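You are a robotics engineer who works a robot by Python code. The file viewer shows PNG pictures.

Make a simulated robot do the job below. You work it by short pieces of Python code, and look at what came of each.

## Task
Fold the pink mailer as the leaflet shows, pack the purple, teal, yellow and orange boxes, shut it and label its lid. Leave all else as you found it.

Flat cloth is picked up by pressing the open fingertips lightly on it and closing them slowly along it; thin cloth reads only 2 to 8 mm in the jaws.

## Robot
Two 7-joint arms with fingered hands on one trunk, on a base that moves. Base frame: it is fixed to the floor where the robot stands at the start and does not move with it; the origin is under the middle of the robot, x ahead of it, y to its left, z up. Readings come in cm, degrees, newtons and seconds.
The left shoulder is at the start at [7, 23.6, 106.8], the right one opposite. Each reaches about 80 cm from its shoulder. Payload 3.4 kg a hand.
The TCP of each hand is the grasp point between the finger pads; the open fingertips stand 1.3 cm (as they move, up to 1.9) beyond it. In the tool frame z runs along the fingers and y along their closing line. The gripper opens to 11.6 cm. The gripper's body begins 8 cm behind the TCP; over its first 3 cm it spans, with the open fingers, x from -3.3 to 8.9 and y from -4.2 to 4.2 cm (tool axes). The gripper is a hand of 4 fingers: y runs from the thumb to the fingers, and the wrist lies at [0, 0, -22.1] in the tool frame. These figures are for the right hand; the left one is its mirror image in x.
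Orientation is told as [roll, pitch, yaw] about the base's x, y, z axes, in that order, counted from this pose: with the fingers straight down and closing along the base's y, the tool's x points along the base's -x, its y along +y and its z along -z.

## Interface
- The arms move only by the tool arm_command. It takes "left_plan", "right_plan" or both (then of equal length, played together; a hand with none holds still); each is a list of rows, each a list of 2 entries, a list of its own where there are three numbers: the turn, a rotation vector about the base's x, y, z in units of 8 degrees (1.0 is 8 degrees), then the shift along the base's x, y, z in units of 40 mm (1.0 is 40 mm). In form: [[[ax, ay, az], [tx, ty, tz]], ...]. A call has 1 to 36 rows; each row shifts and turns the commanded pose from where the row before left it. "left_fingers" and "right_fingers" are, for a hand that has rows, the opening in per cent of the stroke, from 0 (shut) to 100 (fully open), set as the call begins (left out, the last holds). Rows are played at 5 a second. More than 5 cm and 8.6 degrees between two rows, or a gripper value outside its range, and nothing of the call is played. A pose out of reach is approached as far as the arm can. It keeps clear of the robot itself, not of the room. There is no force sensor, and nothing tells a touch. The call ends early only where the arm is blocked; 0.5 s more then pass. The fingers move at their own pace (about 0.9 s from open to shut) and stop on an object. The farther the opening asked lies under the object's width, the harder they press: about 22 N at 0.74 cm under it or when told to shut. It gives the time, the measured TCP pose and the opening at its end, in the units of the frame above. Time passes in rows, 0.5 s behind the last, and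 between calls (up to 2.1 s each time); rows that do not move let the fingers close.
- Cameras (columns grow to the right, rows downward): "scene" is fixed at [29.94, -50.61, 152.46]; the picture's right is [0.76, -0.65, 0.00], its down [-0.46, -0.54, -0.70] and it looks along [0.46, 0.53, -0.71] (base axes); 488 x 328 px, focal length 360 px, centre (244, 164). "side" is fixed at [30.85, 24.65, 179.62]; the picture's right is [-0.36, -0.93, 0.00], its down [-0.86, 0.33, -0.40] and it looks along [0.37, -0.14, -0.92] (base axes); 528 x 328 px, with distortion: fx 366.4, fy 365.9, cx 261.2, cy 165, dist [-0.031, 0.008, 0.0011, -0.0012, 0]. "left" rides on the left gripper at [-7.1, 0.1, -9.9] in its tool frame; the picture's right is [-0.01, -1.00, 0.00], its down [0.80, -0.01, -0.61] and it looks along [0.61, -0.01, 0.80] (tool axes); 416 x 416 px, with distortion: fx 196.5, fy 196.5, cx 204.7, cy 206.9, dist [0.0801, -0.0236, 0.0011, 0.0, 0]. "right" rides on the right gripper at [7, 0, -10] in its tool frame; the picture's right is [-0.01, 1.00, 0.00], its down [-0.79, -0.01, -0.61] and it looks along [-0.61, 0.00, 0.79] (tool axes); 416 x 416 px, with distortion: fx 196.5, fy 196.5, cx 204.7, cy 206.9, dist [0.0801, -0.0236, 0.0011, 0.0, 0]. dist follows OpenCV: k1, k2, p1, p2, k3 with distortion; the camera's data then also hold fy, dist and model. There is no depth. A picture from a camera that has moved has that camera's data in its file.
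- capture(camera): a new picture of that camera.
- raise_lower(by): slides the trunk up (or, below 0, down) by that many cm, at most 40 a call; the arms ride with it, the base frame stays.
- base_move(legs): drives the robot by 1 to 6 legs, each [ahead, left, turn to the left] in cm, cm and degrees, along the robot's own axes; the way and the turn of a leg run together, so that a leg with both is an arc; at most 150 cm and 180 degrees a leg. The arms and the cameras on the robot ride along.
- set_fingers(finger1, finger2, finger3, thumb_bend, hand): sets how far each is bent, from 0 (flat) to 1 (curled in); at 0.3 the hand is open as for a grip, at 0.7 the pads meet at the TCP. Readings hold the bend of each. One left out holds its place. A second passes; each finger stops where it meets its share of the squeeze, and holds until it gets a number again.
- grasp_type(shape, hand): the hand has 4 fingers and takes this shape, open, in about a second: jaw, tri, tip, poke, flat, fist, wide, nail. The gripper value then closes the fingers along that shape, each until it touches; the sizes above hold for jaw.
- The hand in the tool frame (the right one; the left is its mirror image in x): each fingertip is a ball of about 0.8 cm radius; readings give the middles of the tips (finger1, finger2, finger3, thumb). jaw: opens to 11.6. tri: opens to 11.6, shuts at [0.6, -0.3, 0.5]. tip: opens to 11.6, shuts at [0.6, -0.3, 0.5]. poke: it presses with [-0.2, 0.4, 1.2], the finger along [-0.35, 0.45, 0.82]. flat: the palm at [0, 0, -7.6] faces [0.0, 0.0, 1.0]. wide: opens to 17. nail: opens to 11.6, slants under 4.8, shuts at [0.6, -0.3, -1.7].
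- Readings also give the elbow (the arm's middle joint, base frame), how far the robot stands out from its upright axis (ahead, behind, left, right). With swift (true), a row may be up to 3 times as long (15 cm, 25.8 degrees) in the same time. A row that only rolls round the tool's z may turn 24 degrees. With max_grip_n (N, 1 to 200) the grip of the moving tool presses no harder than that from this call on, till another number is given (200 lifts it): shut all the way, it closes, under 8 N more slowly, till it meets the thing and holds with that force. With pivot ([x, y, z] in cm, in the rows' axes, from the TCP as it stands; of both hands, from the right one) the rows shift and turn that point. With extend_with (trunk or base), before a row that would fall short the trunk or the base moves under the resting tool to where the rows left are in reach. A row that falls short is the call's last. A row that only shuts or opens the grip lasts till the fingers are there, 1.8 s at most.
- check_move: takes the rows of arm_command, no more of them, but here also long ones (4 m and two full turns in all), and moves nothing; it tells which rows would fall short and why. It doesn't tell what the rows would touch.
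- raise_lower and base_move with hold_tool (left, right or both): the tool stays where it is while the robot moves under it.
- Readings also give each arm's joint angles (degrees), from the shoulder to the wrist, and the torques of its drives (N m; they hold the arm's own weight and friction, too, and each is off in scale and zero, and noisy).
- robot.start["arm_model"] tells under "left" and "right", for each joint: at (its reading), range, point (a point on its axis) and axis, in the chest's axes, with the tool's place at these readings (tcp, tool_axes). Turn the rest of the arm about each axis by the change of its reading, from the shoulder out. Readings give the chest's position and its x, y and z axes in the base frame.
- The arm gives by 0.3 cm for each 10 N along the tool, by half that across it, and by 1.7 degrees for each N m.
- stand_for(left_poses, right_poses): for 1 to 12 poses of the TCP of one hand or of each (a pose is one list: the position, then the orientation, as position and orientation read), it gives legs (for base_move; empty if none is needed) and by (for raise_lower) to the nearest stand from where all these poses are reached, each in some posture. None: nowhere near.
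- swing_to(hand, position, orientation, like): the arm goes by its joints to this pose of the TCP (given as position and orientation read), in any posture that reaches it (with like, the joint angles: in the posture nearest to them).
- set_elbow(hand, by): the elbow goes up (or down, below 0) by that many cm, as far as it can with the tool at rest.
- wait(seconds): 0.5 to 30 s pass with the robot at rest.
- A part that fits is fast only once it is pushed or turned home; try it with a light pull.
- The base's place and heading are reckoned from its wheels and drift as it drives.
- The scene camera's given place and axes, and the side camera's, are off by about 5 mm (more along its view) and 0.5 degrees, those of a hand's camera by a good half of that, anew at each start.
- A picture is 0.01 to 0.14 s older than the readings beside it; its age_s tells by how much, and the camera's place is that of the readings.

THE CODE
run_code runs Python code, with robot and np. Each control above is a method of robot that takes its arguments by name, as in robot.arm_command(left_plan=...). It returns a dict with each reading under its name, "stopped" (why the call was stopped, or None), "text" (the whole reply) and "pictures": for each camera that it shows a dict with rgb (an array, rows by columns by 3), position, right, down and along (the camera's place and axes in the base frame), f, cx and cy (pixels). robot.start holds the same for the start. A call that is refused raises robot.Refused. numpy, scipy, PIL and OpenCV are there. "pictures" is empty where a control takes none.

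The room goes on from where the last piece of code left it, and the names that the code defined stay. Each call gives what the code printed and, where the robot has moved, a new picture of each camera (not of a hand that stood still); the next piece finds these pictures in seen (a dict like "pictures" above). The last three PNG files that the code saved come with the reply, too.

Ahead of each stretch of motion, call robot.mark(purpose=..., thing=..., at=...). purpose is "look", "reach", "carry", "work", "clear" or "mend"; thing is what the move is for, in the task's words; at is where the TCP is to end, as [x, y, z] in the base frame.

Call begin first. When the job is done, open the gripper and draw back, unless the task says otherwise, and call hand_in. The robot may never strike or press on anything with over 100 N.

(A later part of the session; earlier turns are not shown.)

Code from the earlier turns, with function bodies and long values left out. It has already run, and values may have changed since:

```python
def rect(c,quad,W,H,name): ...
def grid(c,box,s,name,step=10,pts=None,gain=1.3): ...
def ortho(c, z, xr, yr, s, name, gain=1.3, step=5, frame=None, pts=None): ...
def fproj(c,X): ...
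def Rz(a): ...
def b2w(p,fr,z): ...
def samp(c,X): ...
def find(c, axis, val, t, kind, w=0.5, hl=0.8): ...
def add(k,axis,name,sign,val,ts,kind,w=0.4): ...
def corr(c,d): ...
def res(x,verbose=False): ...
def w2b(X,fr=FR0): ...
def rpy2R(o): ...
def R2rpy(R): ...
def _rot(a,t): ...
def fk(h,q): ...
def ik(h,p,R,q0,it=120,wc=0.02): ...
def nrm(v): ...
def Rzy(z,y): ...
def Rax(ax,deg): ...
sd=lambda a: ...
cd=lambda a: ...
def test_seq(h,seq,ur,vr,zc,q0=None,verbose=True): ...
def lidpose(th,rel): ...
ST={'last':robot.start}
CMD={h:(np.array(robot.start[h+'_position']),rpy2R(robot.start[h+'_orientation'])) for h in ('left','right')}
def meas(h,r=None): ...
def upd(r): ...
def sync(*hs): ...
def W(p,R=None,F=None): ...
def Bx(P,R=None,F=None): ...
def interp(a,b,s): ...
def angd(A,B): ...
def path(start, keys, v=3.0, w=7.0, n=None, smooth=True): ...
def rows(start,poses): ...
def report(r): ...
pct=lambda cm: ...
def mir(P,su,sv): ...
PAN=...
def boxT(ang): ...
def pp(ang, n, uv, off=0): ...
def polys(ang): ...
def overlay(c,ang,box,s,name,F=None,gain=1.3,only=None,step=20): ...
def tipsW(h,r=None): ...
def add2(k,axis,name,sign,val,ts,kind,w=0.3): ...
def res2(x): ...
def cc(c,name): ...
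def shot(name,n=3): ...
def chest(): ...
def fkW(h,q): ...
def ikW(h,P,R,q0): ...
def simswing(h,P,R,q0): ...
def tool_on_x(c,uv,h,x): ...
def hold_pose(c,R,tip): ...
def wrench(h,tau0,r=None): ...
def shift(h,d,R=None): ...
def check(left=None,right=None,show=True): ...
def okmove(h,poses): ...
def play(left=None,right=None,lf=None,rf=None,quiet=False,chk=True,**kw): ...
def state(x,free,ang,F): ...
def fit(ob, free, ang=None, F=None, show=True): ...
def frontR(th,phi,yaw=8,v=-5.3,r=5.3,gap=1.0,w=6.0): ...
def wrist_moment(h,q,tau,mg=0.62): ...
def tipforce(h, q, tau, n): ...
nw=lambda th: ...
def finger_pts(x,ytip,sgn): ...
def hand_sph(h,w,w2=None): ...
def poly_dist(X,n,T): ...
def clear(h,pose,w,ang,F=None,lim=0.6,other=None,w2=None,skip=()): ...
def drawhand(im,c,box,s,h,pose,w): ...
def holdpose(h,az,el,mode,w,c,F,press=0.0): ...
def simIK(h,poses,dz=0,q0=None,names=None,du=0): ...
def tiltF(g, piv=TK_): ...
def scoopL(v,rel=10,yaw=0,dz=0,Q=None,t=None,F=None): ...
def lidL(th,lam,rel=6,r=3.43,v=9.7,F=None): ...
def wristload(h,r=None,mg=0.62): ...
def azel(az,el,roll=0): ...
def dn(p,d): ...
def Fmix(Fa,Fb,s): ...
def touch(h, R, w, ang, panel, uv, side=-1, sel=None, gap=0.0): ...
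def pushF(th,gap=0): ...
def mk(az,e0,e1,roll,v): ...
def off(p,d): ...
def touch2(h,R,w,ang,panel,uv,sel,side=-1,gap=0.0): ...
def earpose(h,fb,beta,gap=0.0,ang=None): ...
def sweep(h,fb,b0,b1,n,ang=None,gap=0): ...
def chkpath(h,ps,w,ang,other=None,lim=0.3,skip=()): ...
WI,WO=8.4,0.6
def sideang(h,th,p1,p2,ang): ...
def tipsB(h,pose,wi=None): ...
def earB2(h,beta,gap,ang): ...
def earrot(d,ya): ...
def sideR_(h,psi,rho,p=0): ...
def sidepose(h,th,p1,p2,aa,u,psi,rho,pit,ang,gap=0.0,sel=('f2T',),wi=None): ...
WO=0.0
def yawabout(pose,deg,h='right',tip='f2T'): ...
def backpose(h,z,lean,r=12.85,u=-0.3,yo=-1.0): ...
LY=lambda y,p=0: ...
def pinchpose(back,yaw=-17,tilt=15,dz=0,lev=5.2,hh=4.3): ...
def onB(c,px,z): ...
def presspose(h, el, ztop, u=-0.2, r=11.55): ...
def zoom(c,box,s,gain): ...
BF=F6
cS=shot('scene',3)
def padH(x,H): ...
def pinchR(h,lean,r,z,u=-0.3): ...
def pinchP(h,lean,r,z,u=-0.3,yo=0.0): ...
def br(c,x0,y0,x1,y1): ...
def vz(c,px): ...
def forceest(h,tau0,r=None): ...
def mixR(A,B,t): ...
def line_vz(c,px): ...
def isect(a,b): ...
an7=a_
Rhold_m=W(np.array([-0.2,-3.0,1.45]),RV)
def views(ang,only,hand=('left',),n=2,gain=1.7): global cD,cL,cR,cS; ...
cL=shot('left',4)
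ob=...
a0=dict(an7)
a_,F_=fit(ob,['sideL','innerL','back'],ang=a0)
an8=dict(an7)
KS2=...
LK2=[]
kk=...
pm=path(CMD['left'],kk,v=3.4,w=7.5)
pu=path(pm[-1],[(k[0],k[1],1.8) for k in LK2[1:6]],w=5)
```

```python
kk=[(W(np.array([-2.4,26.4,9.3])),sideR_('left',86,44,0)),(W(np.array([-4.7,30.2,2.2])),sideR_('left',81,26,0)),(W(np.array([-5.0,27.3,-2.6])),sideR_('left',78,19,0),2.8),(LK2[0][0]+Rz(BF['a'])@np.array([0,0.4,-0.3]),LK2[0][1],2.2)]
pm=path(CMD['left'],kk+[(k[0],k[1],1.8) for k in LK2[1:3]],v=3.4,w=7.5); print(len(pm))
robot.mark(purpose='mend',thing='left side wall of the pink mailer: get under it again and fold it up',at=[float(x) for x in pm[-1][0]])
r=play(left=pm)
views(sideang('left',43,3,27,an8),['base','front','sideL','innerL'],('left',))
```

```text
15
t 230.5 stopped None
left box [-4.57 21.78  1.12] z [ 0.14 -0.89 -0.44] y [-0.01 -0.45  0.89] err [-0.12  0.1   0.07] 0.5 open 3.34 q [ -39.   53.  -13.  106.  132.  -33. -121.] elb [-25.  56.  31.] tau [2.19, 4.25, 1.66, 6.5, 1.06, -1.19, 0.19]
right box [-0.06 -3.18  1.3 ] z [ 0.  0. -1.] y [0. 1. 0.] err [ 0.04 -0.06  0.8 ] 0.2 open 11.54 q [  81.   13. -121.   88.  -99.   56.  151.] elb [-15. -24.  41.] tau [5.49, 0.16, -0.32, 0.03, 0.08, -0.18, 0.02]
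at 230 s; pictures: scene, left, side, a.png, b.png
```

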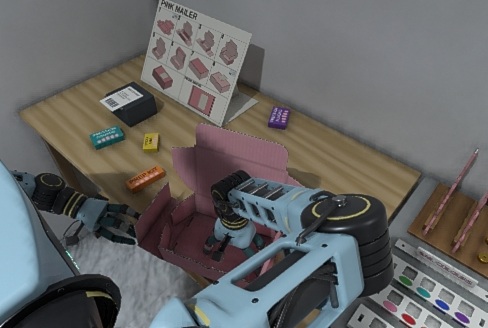

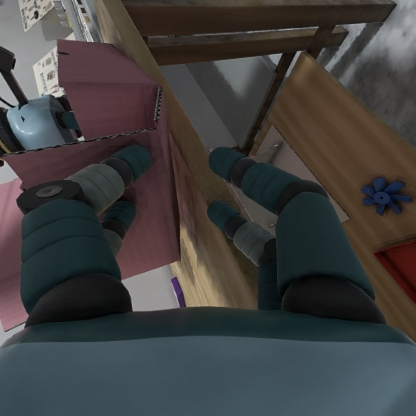

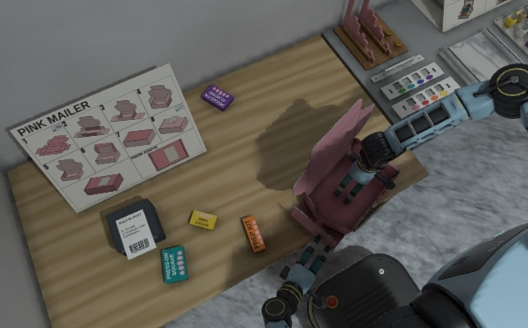

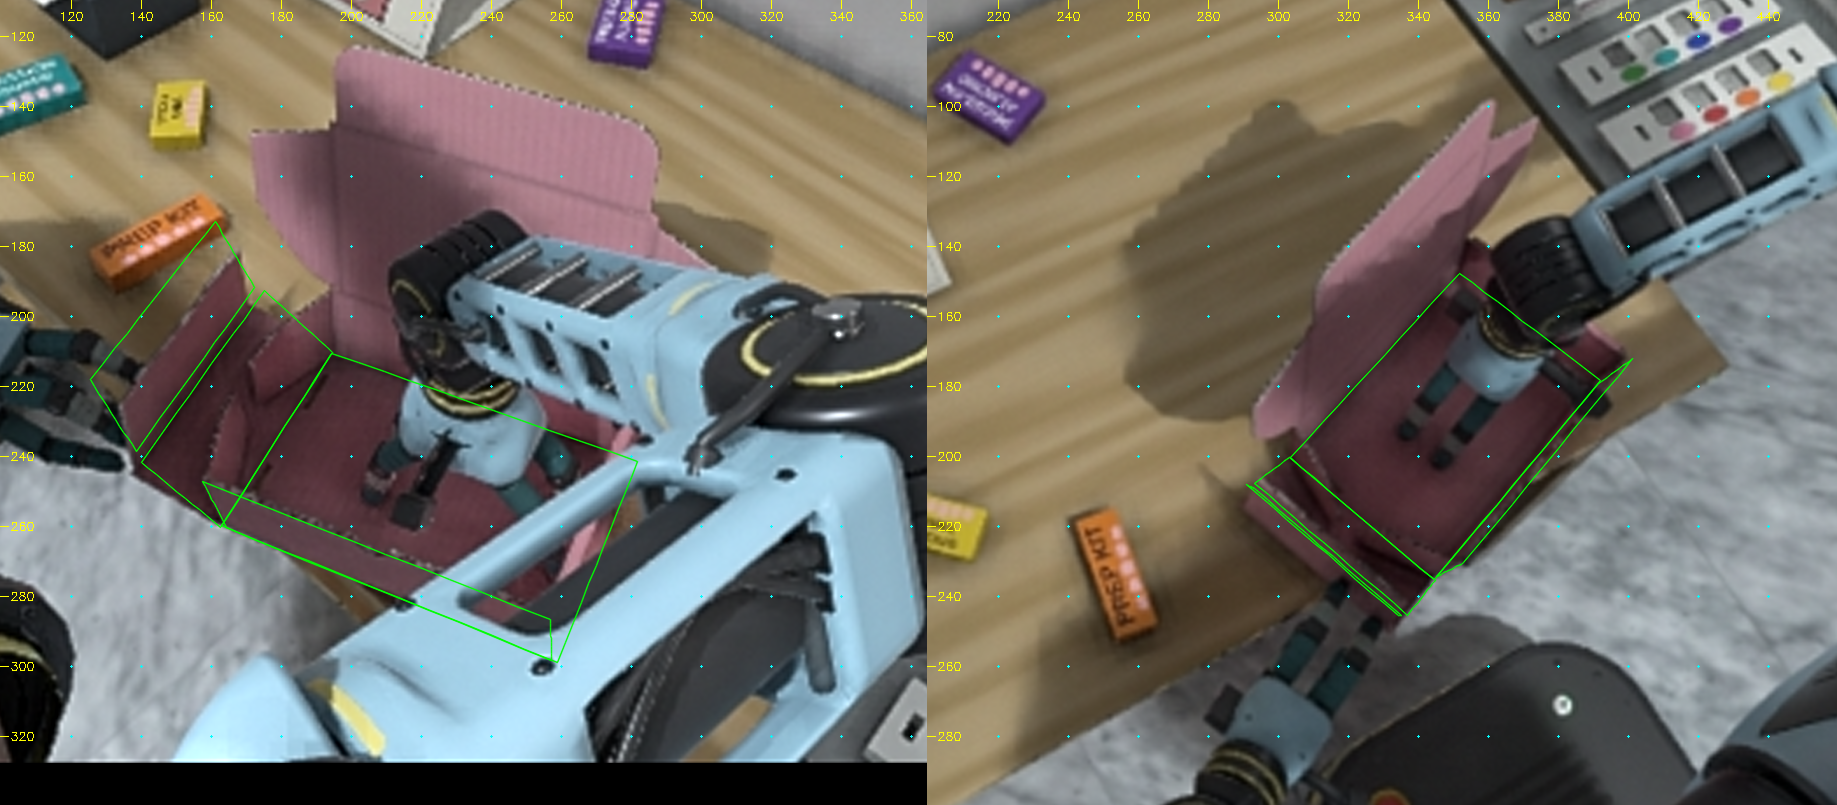

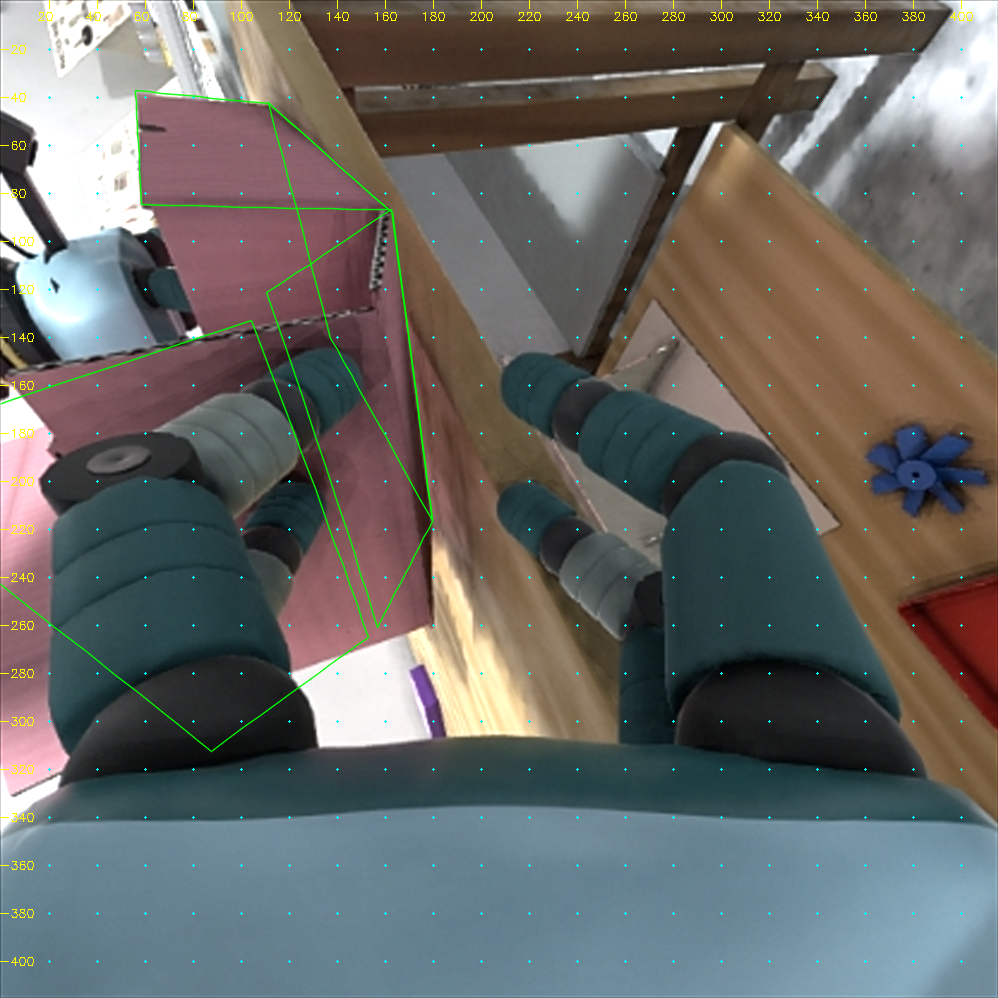

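```python
print(ST['last']['left_fingertips'],ST['last']['left_bend'], wristload('left',mg=0.85))
ob=[(cS,'sideL',(-7.8,18.9,0.1),(138,245.5)),(cS,'innerL',(-7.2,26.3,0.1),(135,226)),(cS,'innerL',(7.2,26.3,0.1),(168,182.5)),
    (cL,'sideL',((-7.8,12,0),(-7.8,18.9,0)),[(160,92),(155.5,120)]),(cL,'innerL',((-7.45,19.6,0),(-7.2,26.3,0)),[(140,131),(90,140),(20,153)]),(cL,'sideL',(7.8,18.9,-0.1),(180,260))]
a0=dict(an8); a0.update(sideL=25,spineL=30,innerL=60); a9,_=fit(ob,['sideL','spineL','innerL'],ang=a0)
cR=shot('right',3); overlay(cR,a9,(0,0,416,416),2.4,'c.png',only=['base','innerR','earBL'],gain=1.9)
def ear2pose(w,el,e,z,ang):
    R=azel(-90,el,-90); a=dict(ang); a.update(earFL=e,earBL=e); S,N=hand_sph('left',w); X=S[:,:3]@R.T; T=boxT(a)
    out=[]
    for n in ('earFL','earBL'):
        P=np.array([0,18,z])-R@np.array([-1.9,0,0.5])
        for k in range(400):
            d=poly_dist(X+P,n,T)-S[:,3]
            if d.min()<=0: break
            P=P-[0,0.04,0]
        out.append((P.round(2),str(N[d.argmin()]),(X+P)[d.argmin()].round(1)))
    return out,a,R
ar=dict(an8); ar.update(sideL=13,spineL=10,innerL=25)
for w in (6.6,7.4,8.2):
    for el in (45,60):
        o,a,R_=ear2pose(w,el,157,5.0,ar); print(w,el,o[0],o[1][0],clear('left',W(o[0][0],R_),w,a,lim=0.8,other=(Rhold_m,11.6)))
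```

```text
[[-1.9, 3.9, 0.53], [1.94, 5.37, 0.32], [1.89, -0.9, 0.41], [-1.92, -0.86, 0.45]] [0.49, 0.38, 0.69, 0.69] ('lateral force on hand', array([ 1. ,  2.6, -4.9]), 'roll moment', array([ 0.03, -0.17, -0.08]))
{'sideL': (22.04, 0.55), 'spineL': (101.17, 15.38), 'innerL': (-30.29, 17.16)} res [-1.3 -1.1 -0.4 -0.3  1.1 -2.4  1.2  0.4 -0.3  0.  -0.1 -0.2  3. ]
6.6 45 (array([0.  , 3.7 , 4.01]), 'f3d', array([-4.4,  5.4,  3. ])) [0.   3.7  4.01] {'earFL': ('f3d', 0.0), 'earBL': ('f2d', 0.0), 'hand': ('thT', 'f1d', 0.4)}
6.6 60 (array([0.  , 3.9 , 4.48]), 'f3T', array([-4.1,  5.3,  3.1])) [0.   3.9  4.48] {'earFL': ('f3T', 0.3), 'earBL': ('f2T', 0.2), 'hand': ('cam', 'neck', 0.3)}
7.4 45 (array([0.  , 6.78, 4.01]), 'thT', array([-4.5,  5.1,  5. ])) [0.   6.86 4.01] {'earFL': ('thT', -0.0), 'earBL': ('f1T', -0.0), 'hand': ('thT', 'f1d', 1.8)}
7.4 60 (array([0.  , 6.98, 4.48]), 'thT', array([-4.5,  5.1,  5. ])) [0.   7.14 4.48] {'earFL': ('thT', -0.0), 'earBL': ('f1T', -0.0), 'hand': ('thT', 'f1d', 1.8)}
8.2 45 (array([0.  , 8.06, 4.01]), 'thn', array([-5.5,  5.8,  4.4])) [0.   8.14 4.01] {'earFL': ('thn', -0.0), 'earBL': ('f1n', -0.0)}
8.2 60 (array([0.  , 8.1 , 4.48]), 'thn', array([-5.5,  5.8,  4.3])) [0.   8.18 4.48] {'earFL': ('thn', -0.0), 'earBL': ('f1n', -0.0)}
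at 230 s; pictures: c.png
```

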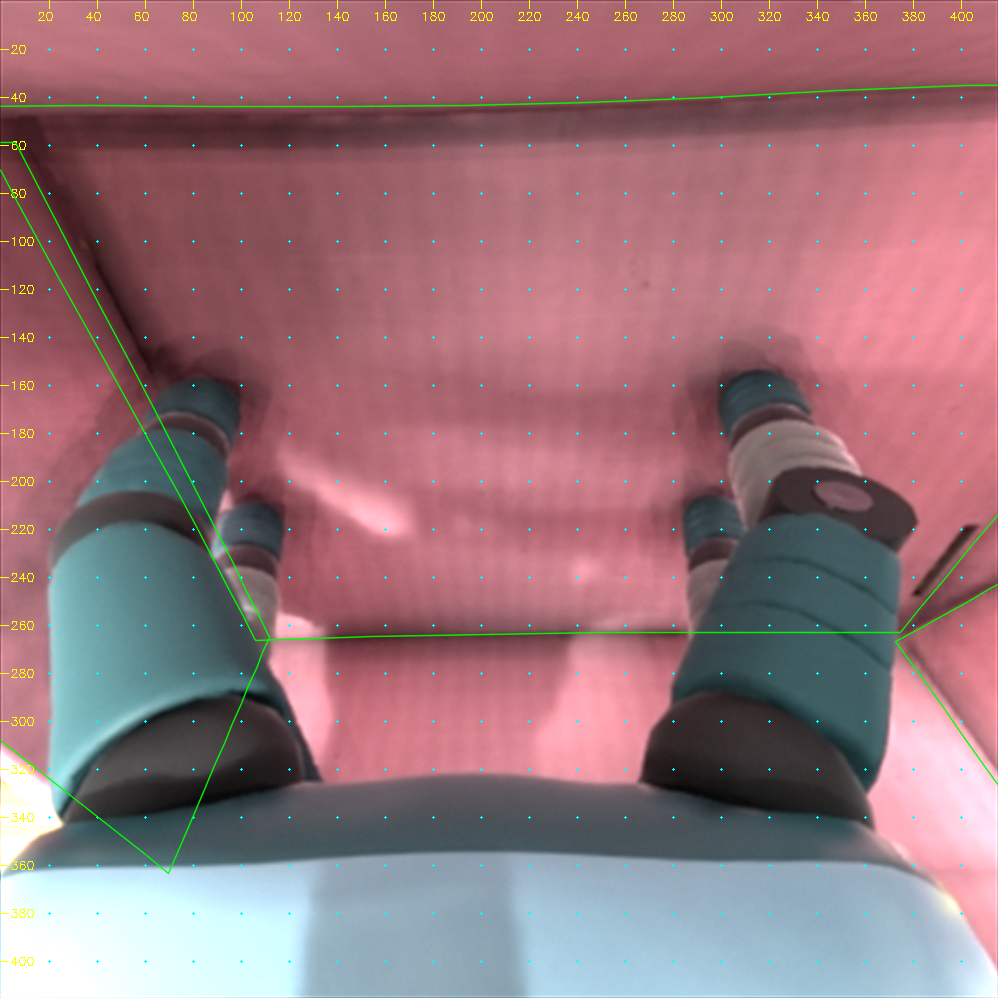

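```python
Re=azel(-90,50,-90); s0=CMD['left']
def tipE(v,z): return W(np.array([0,v,z])-Re@np.array([-1.9,0,0.5]),Re)
o,a,_=ear2pose(8.2,50,157,4.7,ar); print(o); vE=(o[0][0]+Re@np.array([-1.9,0,0.5]))[1]; print('tip v',vE)
RE=W(np.zeros(3),Re)[1]
kk=[(W(np.array([-4.7,28.4,2.2])),mixR(s0[1],RE,0.1)),(W(np.array([-3.6,27.6,10.5])),mixR(s0[1],RE,0.42)),(W(np.array([-0.8,20.0,12.2])),mixR(s0[1],RE,0.8)),tipE(14.2,6.0)]
pe=path(s0,kk,v=3.3,w=7.9); print(len(pe),okmove('left',pe))
for i,p in enumerate(pe):
    c=clear('left',p,8.2,ar,lim=0.8)
    if c: print(i,Bx(p[0]).round(1),c)
pp_=path(pe[-1],[tipE(12.0,4.9),tipE(vE,4.7)],v=1.9); print(len(pp_))
simIK('left',kk+[tipE(vE,4.7)])
```

```text
[(array([0.  , 8.18, 3.86]), 'thn', array([-5.5,  5.9,  4.1])), (array([0.  , 8.22, 3.86]), 'f1n', array([5.5, 5.9, 4.1]))]
tip v 6.403121753230671
13 ok
0 [-4.6 26.   1.4] {'innerL': ('f1T', -0.7)}
1 [-4.7 28.4  2.1] {'innerL': ('f1n', 0.4)}
2 [-4.6 28.3  3.6] {'innerL': ('f1T', 0.7)}
12 [ 0.  16.   5.2] {'earFL': ('thT', 0.6), 'earBL': ('f1T', 0.5)}
5
left 0 err 0.0 0.0 q [-40.  10.  27. 106.  88. -78. -97.] elb [-52.  30.  24.] wr [-27.  43.  13.]
left 1 err 0.0 0.0 q [-43.  10.  32. 129.  79. -82. -48.] elb [-53.  30.  24.] wr [-25.  40.  24.]
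left 2 err 0.0 0.0 q [-32.  34.  10. 134.  67. -71.  17.] elb [-47.  40.  25.] wr [-17.  33.  28.]
left 3 err 0.0 0.0 q [-16.  46. -16. 120.  65. -58.  40.] elb [-40.  43.  26.] wr [-13.  29.  22.]
left 4 err 0.0 0.0 q [  0.  39. -35. 114.  55. -56.  52.] elb [-35.  40.  24.] wr [-11.  22.  21.]
at 230 s; pictures: scene, side
```

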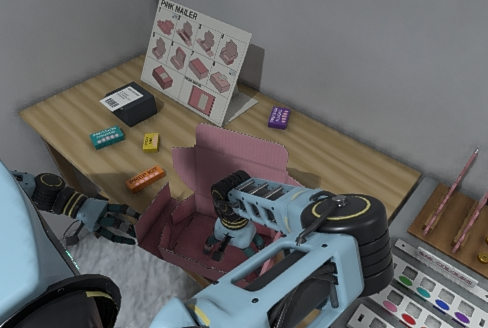

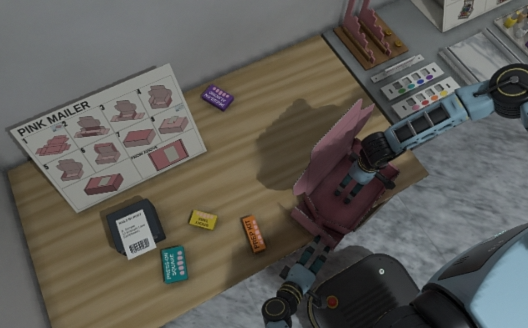

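```python
kk[0]=(W(np.array([-4.7,29.0,2.0])),kk[0][1]); kk[1]=(W(np.array([-3.6,28.0,10.5])),kk[1][1])
pe=path(s0,kk+[(*tipE(12.0,4.9),2.0),(*tipE(6.9,4.7),1.8)],v=3.3,w=7.9); print(len(pe))
robot.mark(purpose='mend',thing='left ears of the pink mailer: bend them further in',at=[float(x) for x in pe[-1][0]])
r=play(left=pe,lf=pct(8.2)); print(r['left_fingertips'])
ae=dict(ar); ae.update(earFL=153,earBL=153)
views(ae,['base','front','sideL','innerL','earFL','earBL'],('left','right'),n=3)
```

```text
17
t 234.5 stopped None
left box [-0.    8.79  3.73] z [ 0.   -0.65 -0.76] y [ 1.   -0.    0.01] err [-0.    0.11 -0.13] 0.4 open 8.16 q [ -4.  37. -29. 114.  55. -58.  48.] elb [-19.  47.  24.] tau [4.69, 2.46, 2.36, 5.41, 0.52, 0.81, 0.03]
right box [-0.15 -3.2   1.25] z [ 0.  0. -1.] y [0. 1. 0.] err [-0.05 -0.08  0.75] 0.2 open 11.48 q [  81.   13. -121.   87.  -99.   57.  151.] elb [-15. -24.  40.] tau [5.74, 0.7, -0.72, 0.14, 0.03, -0.23, 0.05]
[[-1.8, 4.77, 0.38], [1.89, 4.9, 0.43], [1.92, -4.89, 0.5], [-1.8, -4.81, 0.42]]
at 235 s; pictures: scene, left, side, a.png, b.png, c.png
```

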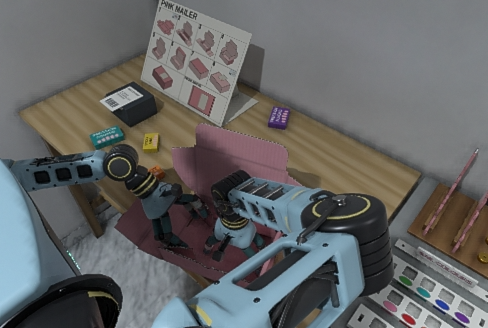

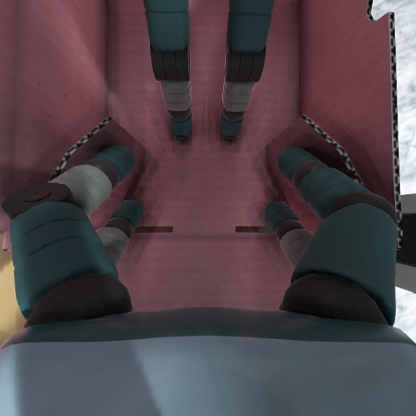

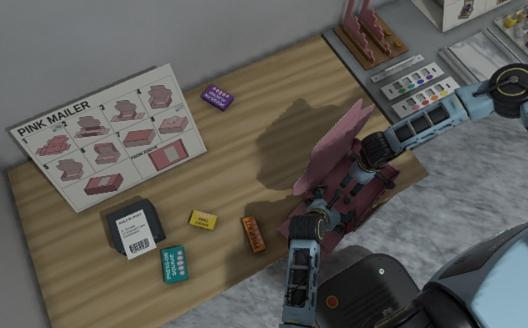

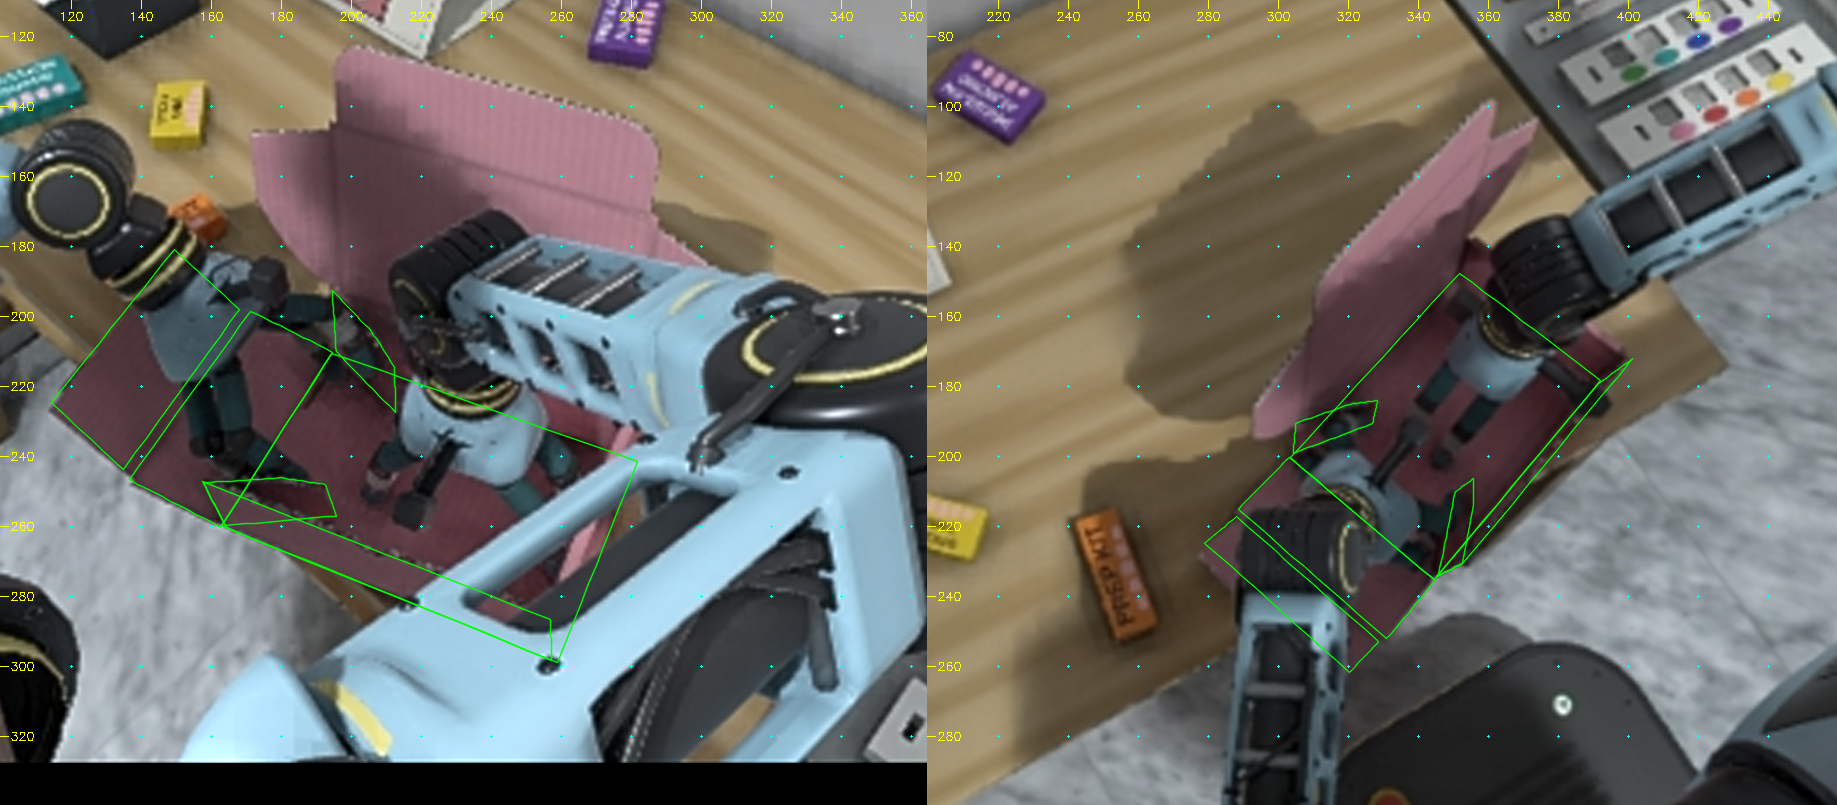

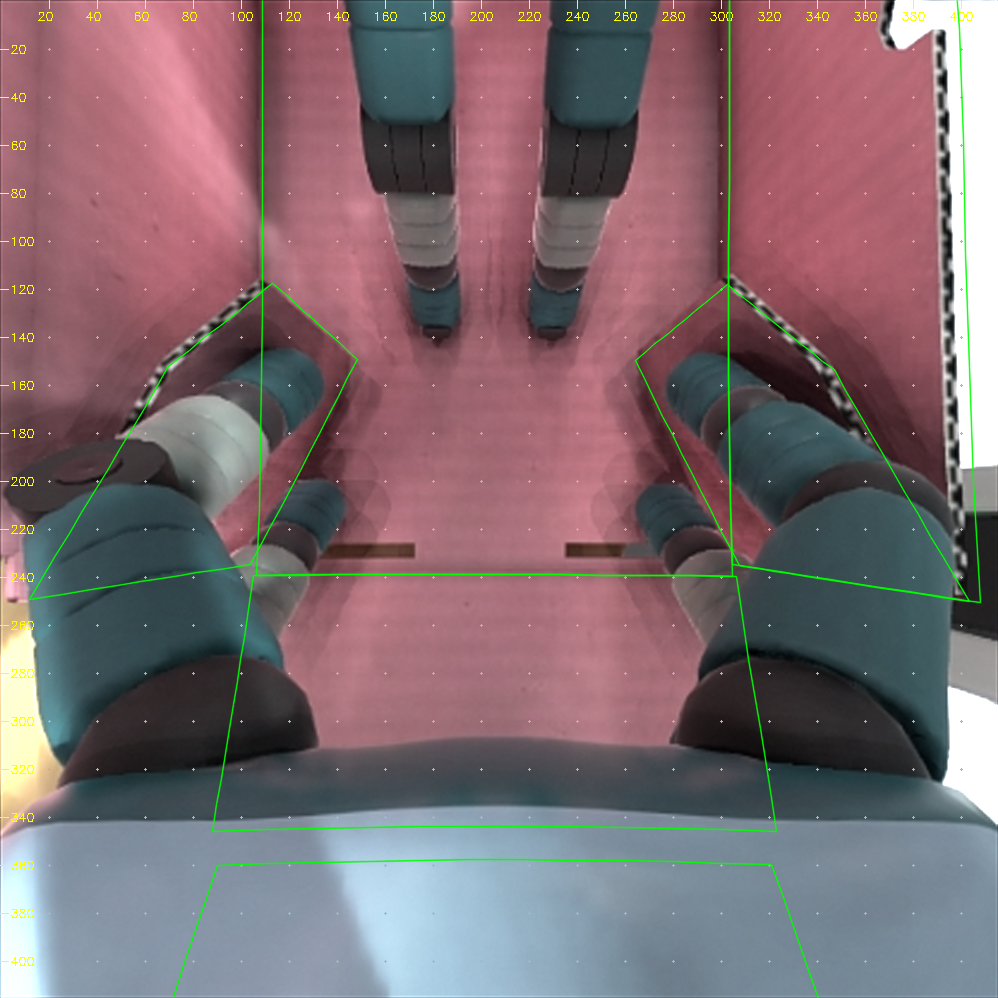

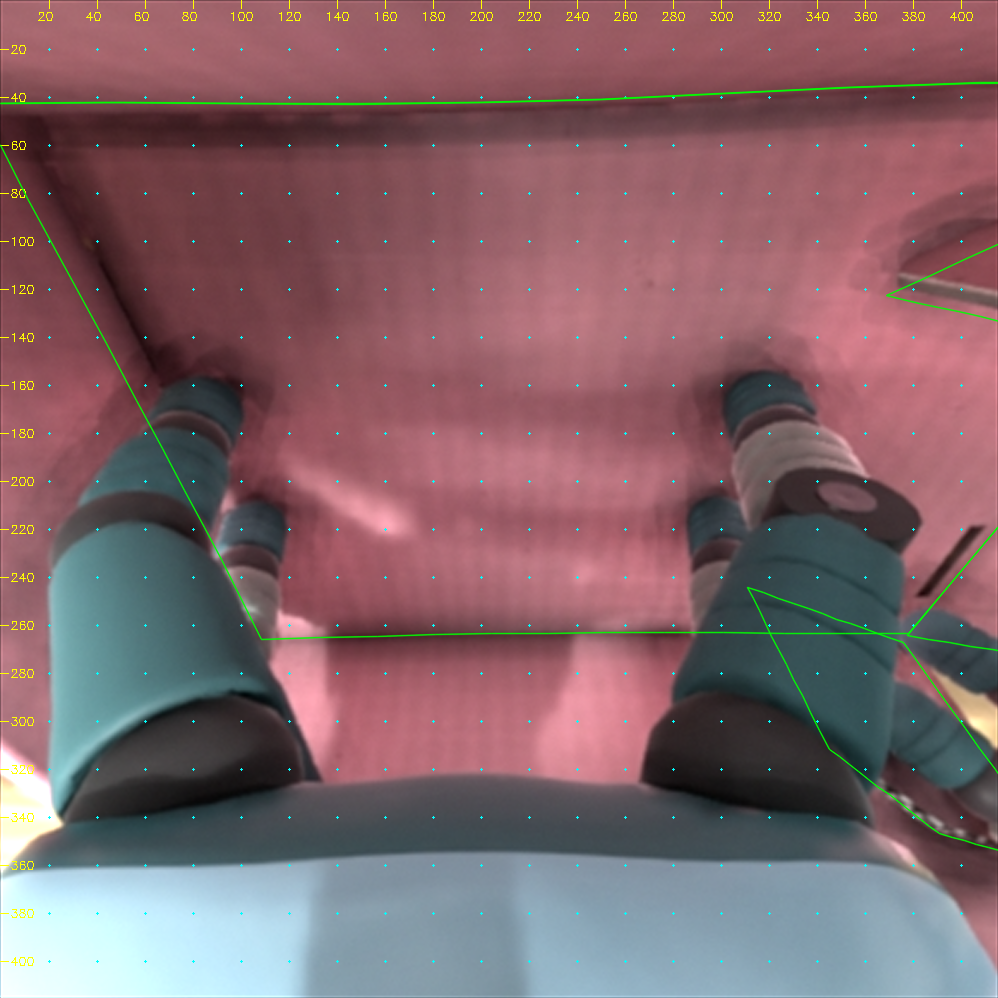

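```python
p1=path(CMD['left'],[tipE(6.15,4.7)],n=2); p2=path(p1[-1],[tipE(11.5,5.0),tipE(14.6,6.6)],v=2.6)
robot.mark(purpose='mend',thing='left ears of the pink mailer: bend them further in',at=[float(x) for x in p2[-1][0]])
r=play(left=p1+[p1[-1]]+p2)
ae.update(earFL=87,earBL=87,sideL=10,spineL=10,innerL=12,front=85)
views(ae,['base','front','sideL','innerL','earFL','earBL'],('left',),n=3)
```

```text
t 236.6 stopped None
left box [-0.03 16.2   5.74] z [ 0.   -0.65 -0.76] y [ 1.   -0.    0.01] err [-0.03 -0.18 -0.02] 0.5 open 8.27 q [-16.  51. -17. 121.  69. -54.  41.] elb [-20.  53.  28.] tau [3.93, 6.01, 2.83, 4.4, 0.57, 0.35, 0.15]
right box [-0.17 -3.16  1.27] z [ 0.  0. -1.] y [0.01 1.   0.  ] err [-0.07 -0.04  0.77] 0.5 open 11.53 q [  81.   13. -121.   88.  -99.   56.  152.] elb [-15. -24.  40.] tau [6.87, -0.17, -1.68, 0.08, -0.12, -0.06, 0.03]
at 237 s; pictures: scene, left, side, a.png, b.png
```

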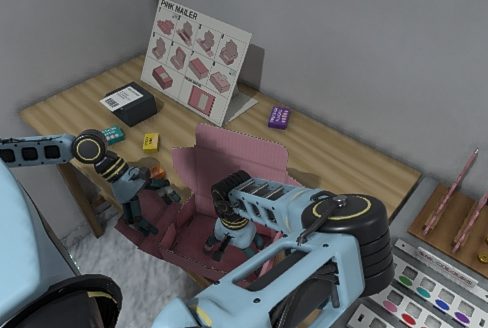

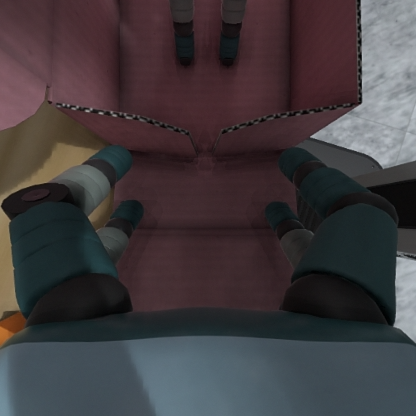

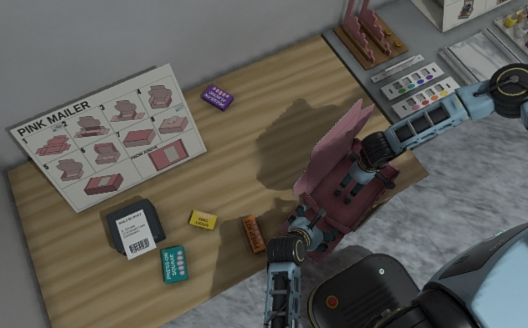

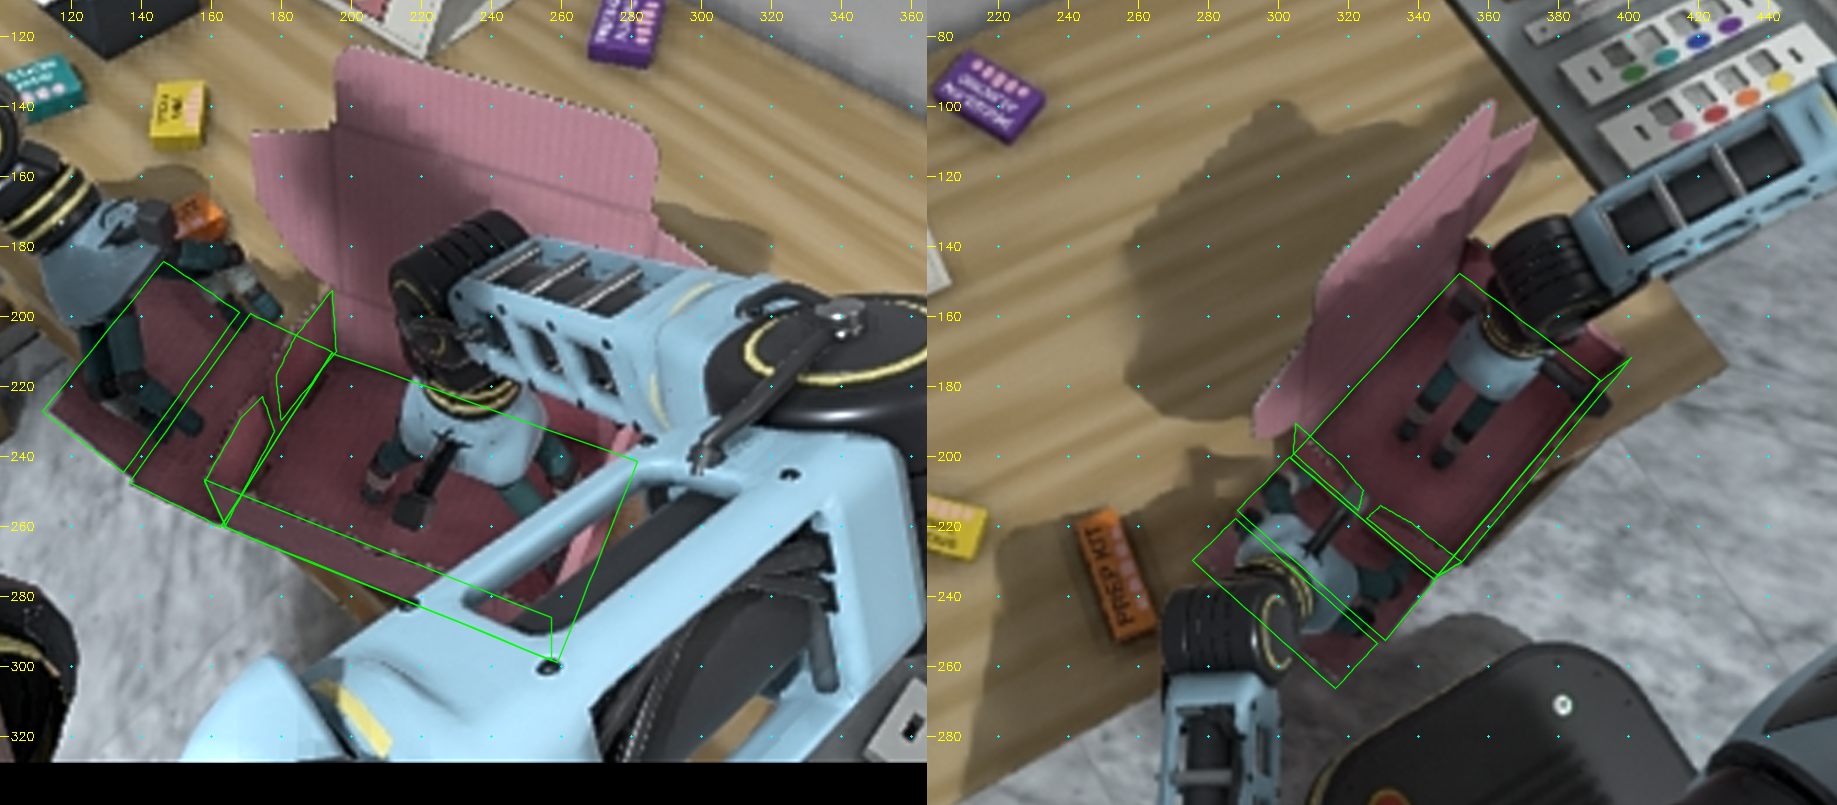

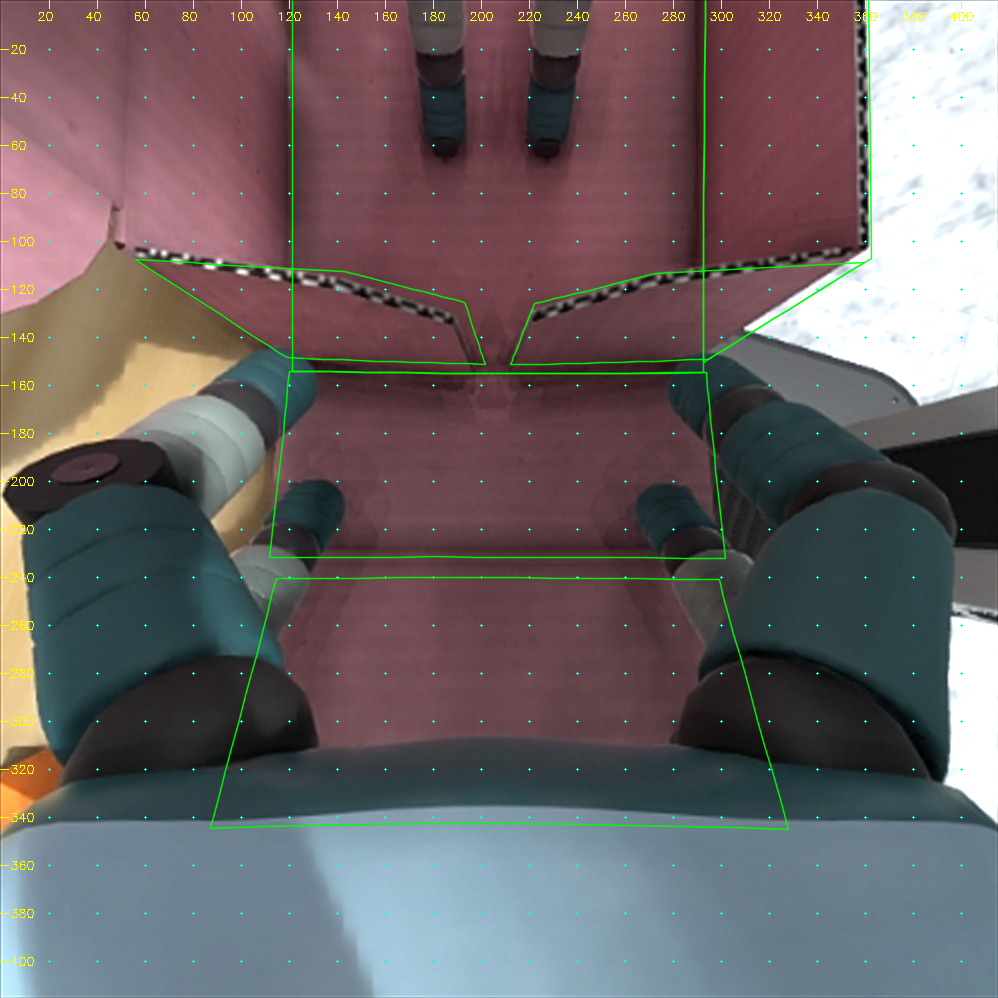

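```python
ob=[(cL,'earBL',(12.8,18.86),(188.5,133)),(cL,'earFL',(-12.8,18.86),(221.5,132)),(cL,'earBL',(14.45,11.54),(55.5,104)),(cL,'earFL',(-14.45,11.54),(358,103)),
    (cL,'earBL',(14.2,16.3),(140,118)),(cL,'earFL',(-14.2,16.3),(271,115.5)),(cL,'base',((-7.6,0,0.1),(-7.6,11,0.1)),[(290,20),(290,120)]),(cL,'base',((7.6,0,0.1),(7.6,11,0.1)),[(119.5,20),(119.5,100)])]
a_,F_=fit(ob,['du','dv','earFL','earBL','front','back'],ang=ae)
for e in (76,78,80,82,84):
    a=dict(a_); a.update(earFL=e); P=polys(a)['earFL'][1]; vo=P[1]+0.11-11.92; print(e,P.round(2),'wall angle at touch',round(np.degrees(np.arctan2(P[2],vo)-np.arcsin(0.11/np.hypot(P[2],vo))),1))
grid(cL,(150,100,260,180),10,'a.png',step=10,gain=2.6)
```

```text
{'du': (0.18, 0.07), 'dv': (-0.26, 0.07), 'earFL': (82.0, 0.77), 'earBL': (81.1, 0.88), 'front': (84.39, 0.59), 'back': (84.88, 0.58)} res [ 1.2  0.9 -0.2 -0.3 -1.9 -1.2 -0.5  1.2  0.2 -1.   0.5  0.4  0.3 -0.1  0.2  0.3]
76 [-0.67 13.31  1.04] wall angle at touch 31.3
78 [-0.61 13.06  1.05] wall angle at touch 36.1
80 [-0.56 12.81  1.05] wall angle at touch 42.1
82 [-0.52 12.56  1.06] wall angle at touch 49.8
84 [-0.49 12.31  1.06] wall angle at touch 59.6
at 237 s; pictures: a.png
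```

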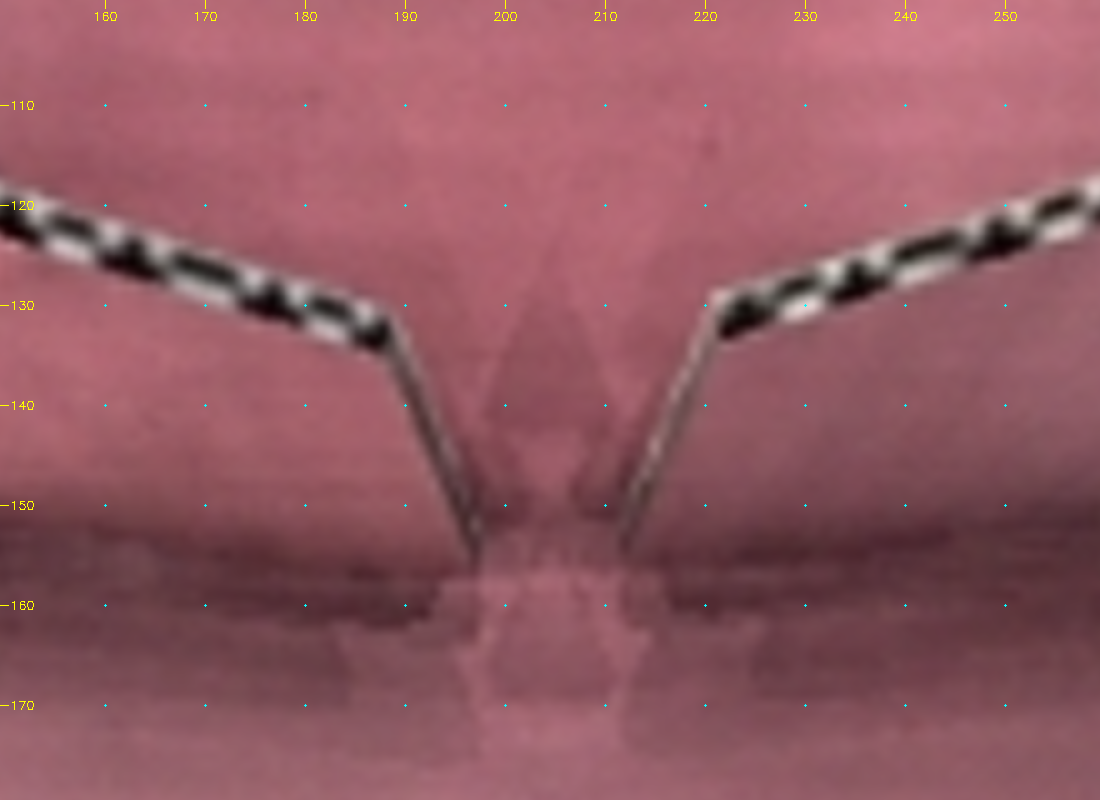

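```python
ar.update(front=84.5,back=84.8,sideL=10,spineL=10,innerL=12)
for w in (9.0,9.4):
    o,a,_=ear2pose(w,50,165,4.7,ar); print(w,o,clear('left',W(o[0][0],Re),w,a,lim=0.8,other=(Rhold_m,11.6)))
o,a,_=ear2pose(9.4,50,165,4.7,ar); vE=(o[0][0]+Re@np.array([-1.9,0,0.5]))[1]-0.3; print(vE)
p1=path(CMD['left'],[tipE(12.0,5.0),(*tipE(vE,4.7),1.8)],v=3.0); p2=path(p1[-1],[tipE(11.5,5.2),tipE(14.6,7.6)],v=2.8)
robot.mark(purpose='mend',thing='left ears of the pink mailer: bend them further in',at=[float(x) for x in p2[-1][0]])
r=play(left=p1+[p1[-1]]+p2,lf=pct(9.4))
ae.update(earFL=86,earBL=86,front=84.5,back=84.8)
views(ae,['base','front','sideL','innerL','earFL','earBL'],('left',),n=3)
```

```text
9.0 [(array([0.  , 4.58, 3.86]), 'f3n', array([-5.9,  5.2,  1.7])), (array([0.  , 4.62, 3.86]), 'f2n', array([5.9, 5.3, 1.7]))] {'earFL': ('f3n', -0.0), 'earBL': ('f2n', -0.0), 'hand': ('thT', 'f1d', 1.6)}
9.4 [(array([0.  , 7.46, 3.86]), 'thn', array([-6.1,  5.2,  4.1])), (array([0.  , 7.54, 3.86]), 'f1n', array([6.1, 5.3, 4.1]))] {'earFL': ('thn', -0.0), 'earBL': ('f1n', -0.0)}
5.3831217532306725
t 239.2 stopped None
left box [-0.12 16.26  6.64] z [ 0.   -0.65 -0.76] y [ 1.   -0.    0.01] err [-0.12 -0.12 -0.12] 0.5 open 9.44 q [-16.  52. -17. 123.  69. -54.  43.] elb [-20.  53.  29.] tau [4.04, 5.9, 2.81, 4.61, 0.57, 0.39, 0.07]
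right box [-0.16 -3.17  1.26] z [ 0.  0. -1.] y [0.01 1.   0.  ] err [-0.06 -0.05  0.76] 0.4 open 11.58 q [  81.   13. -121.   87.  -99.   57.  152.] elb [-15. -24.  40.] tau [6.48, 0.35, -1.15, 0.18, 0.01, -0.07, 0.02]
at 239 s; pictures: scene, left, side, a.png, b.png
```

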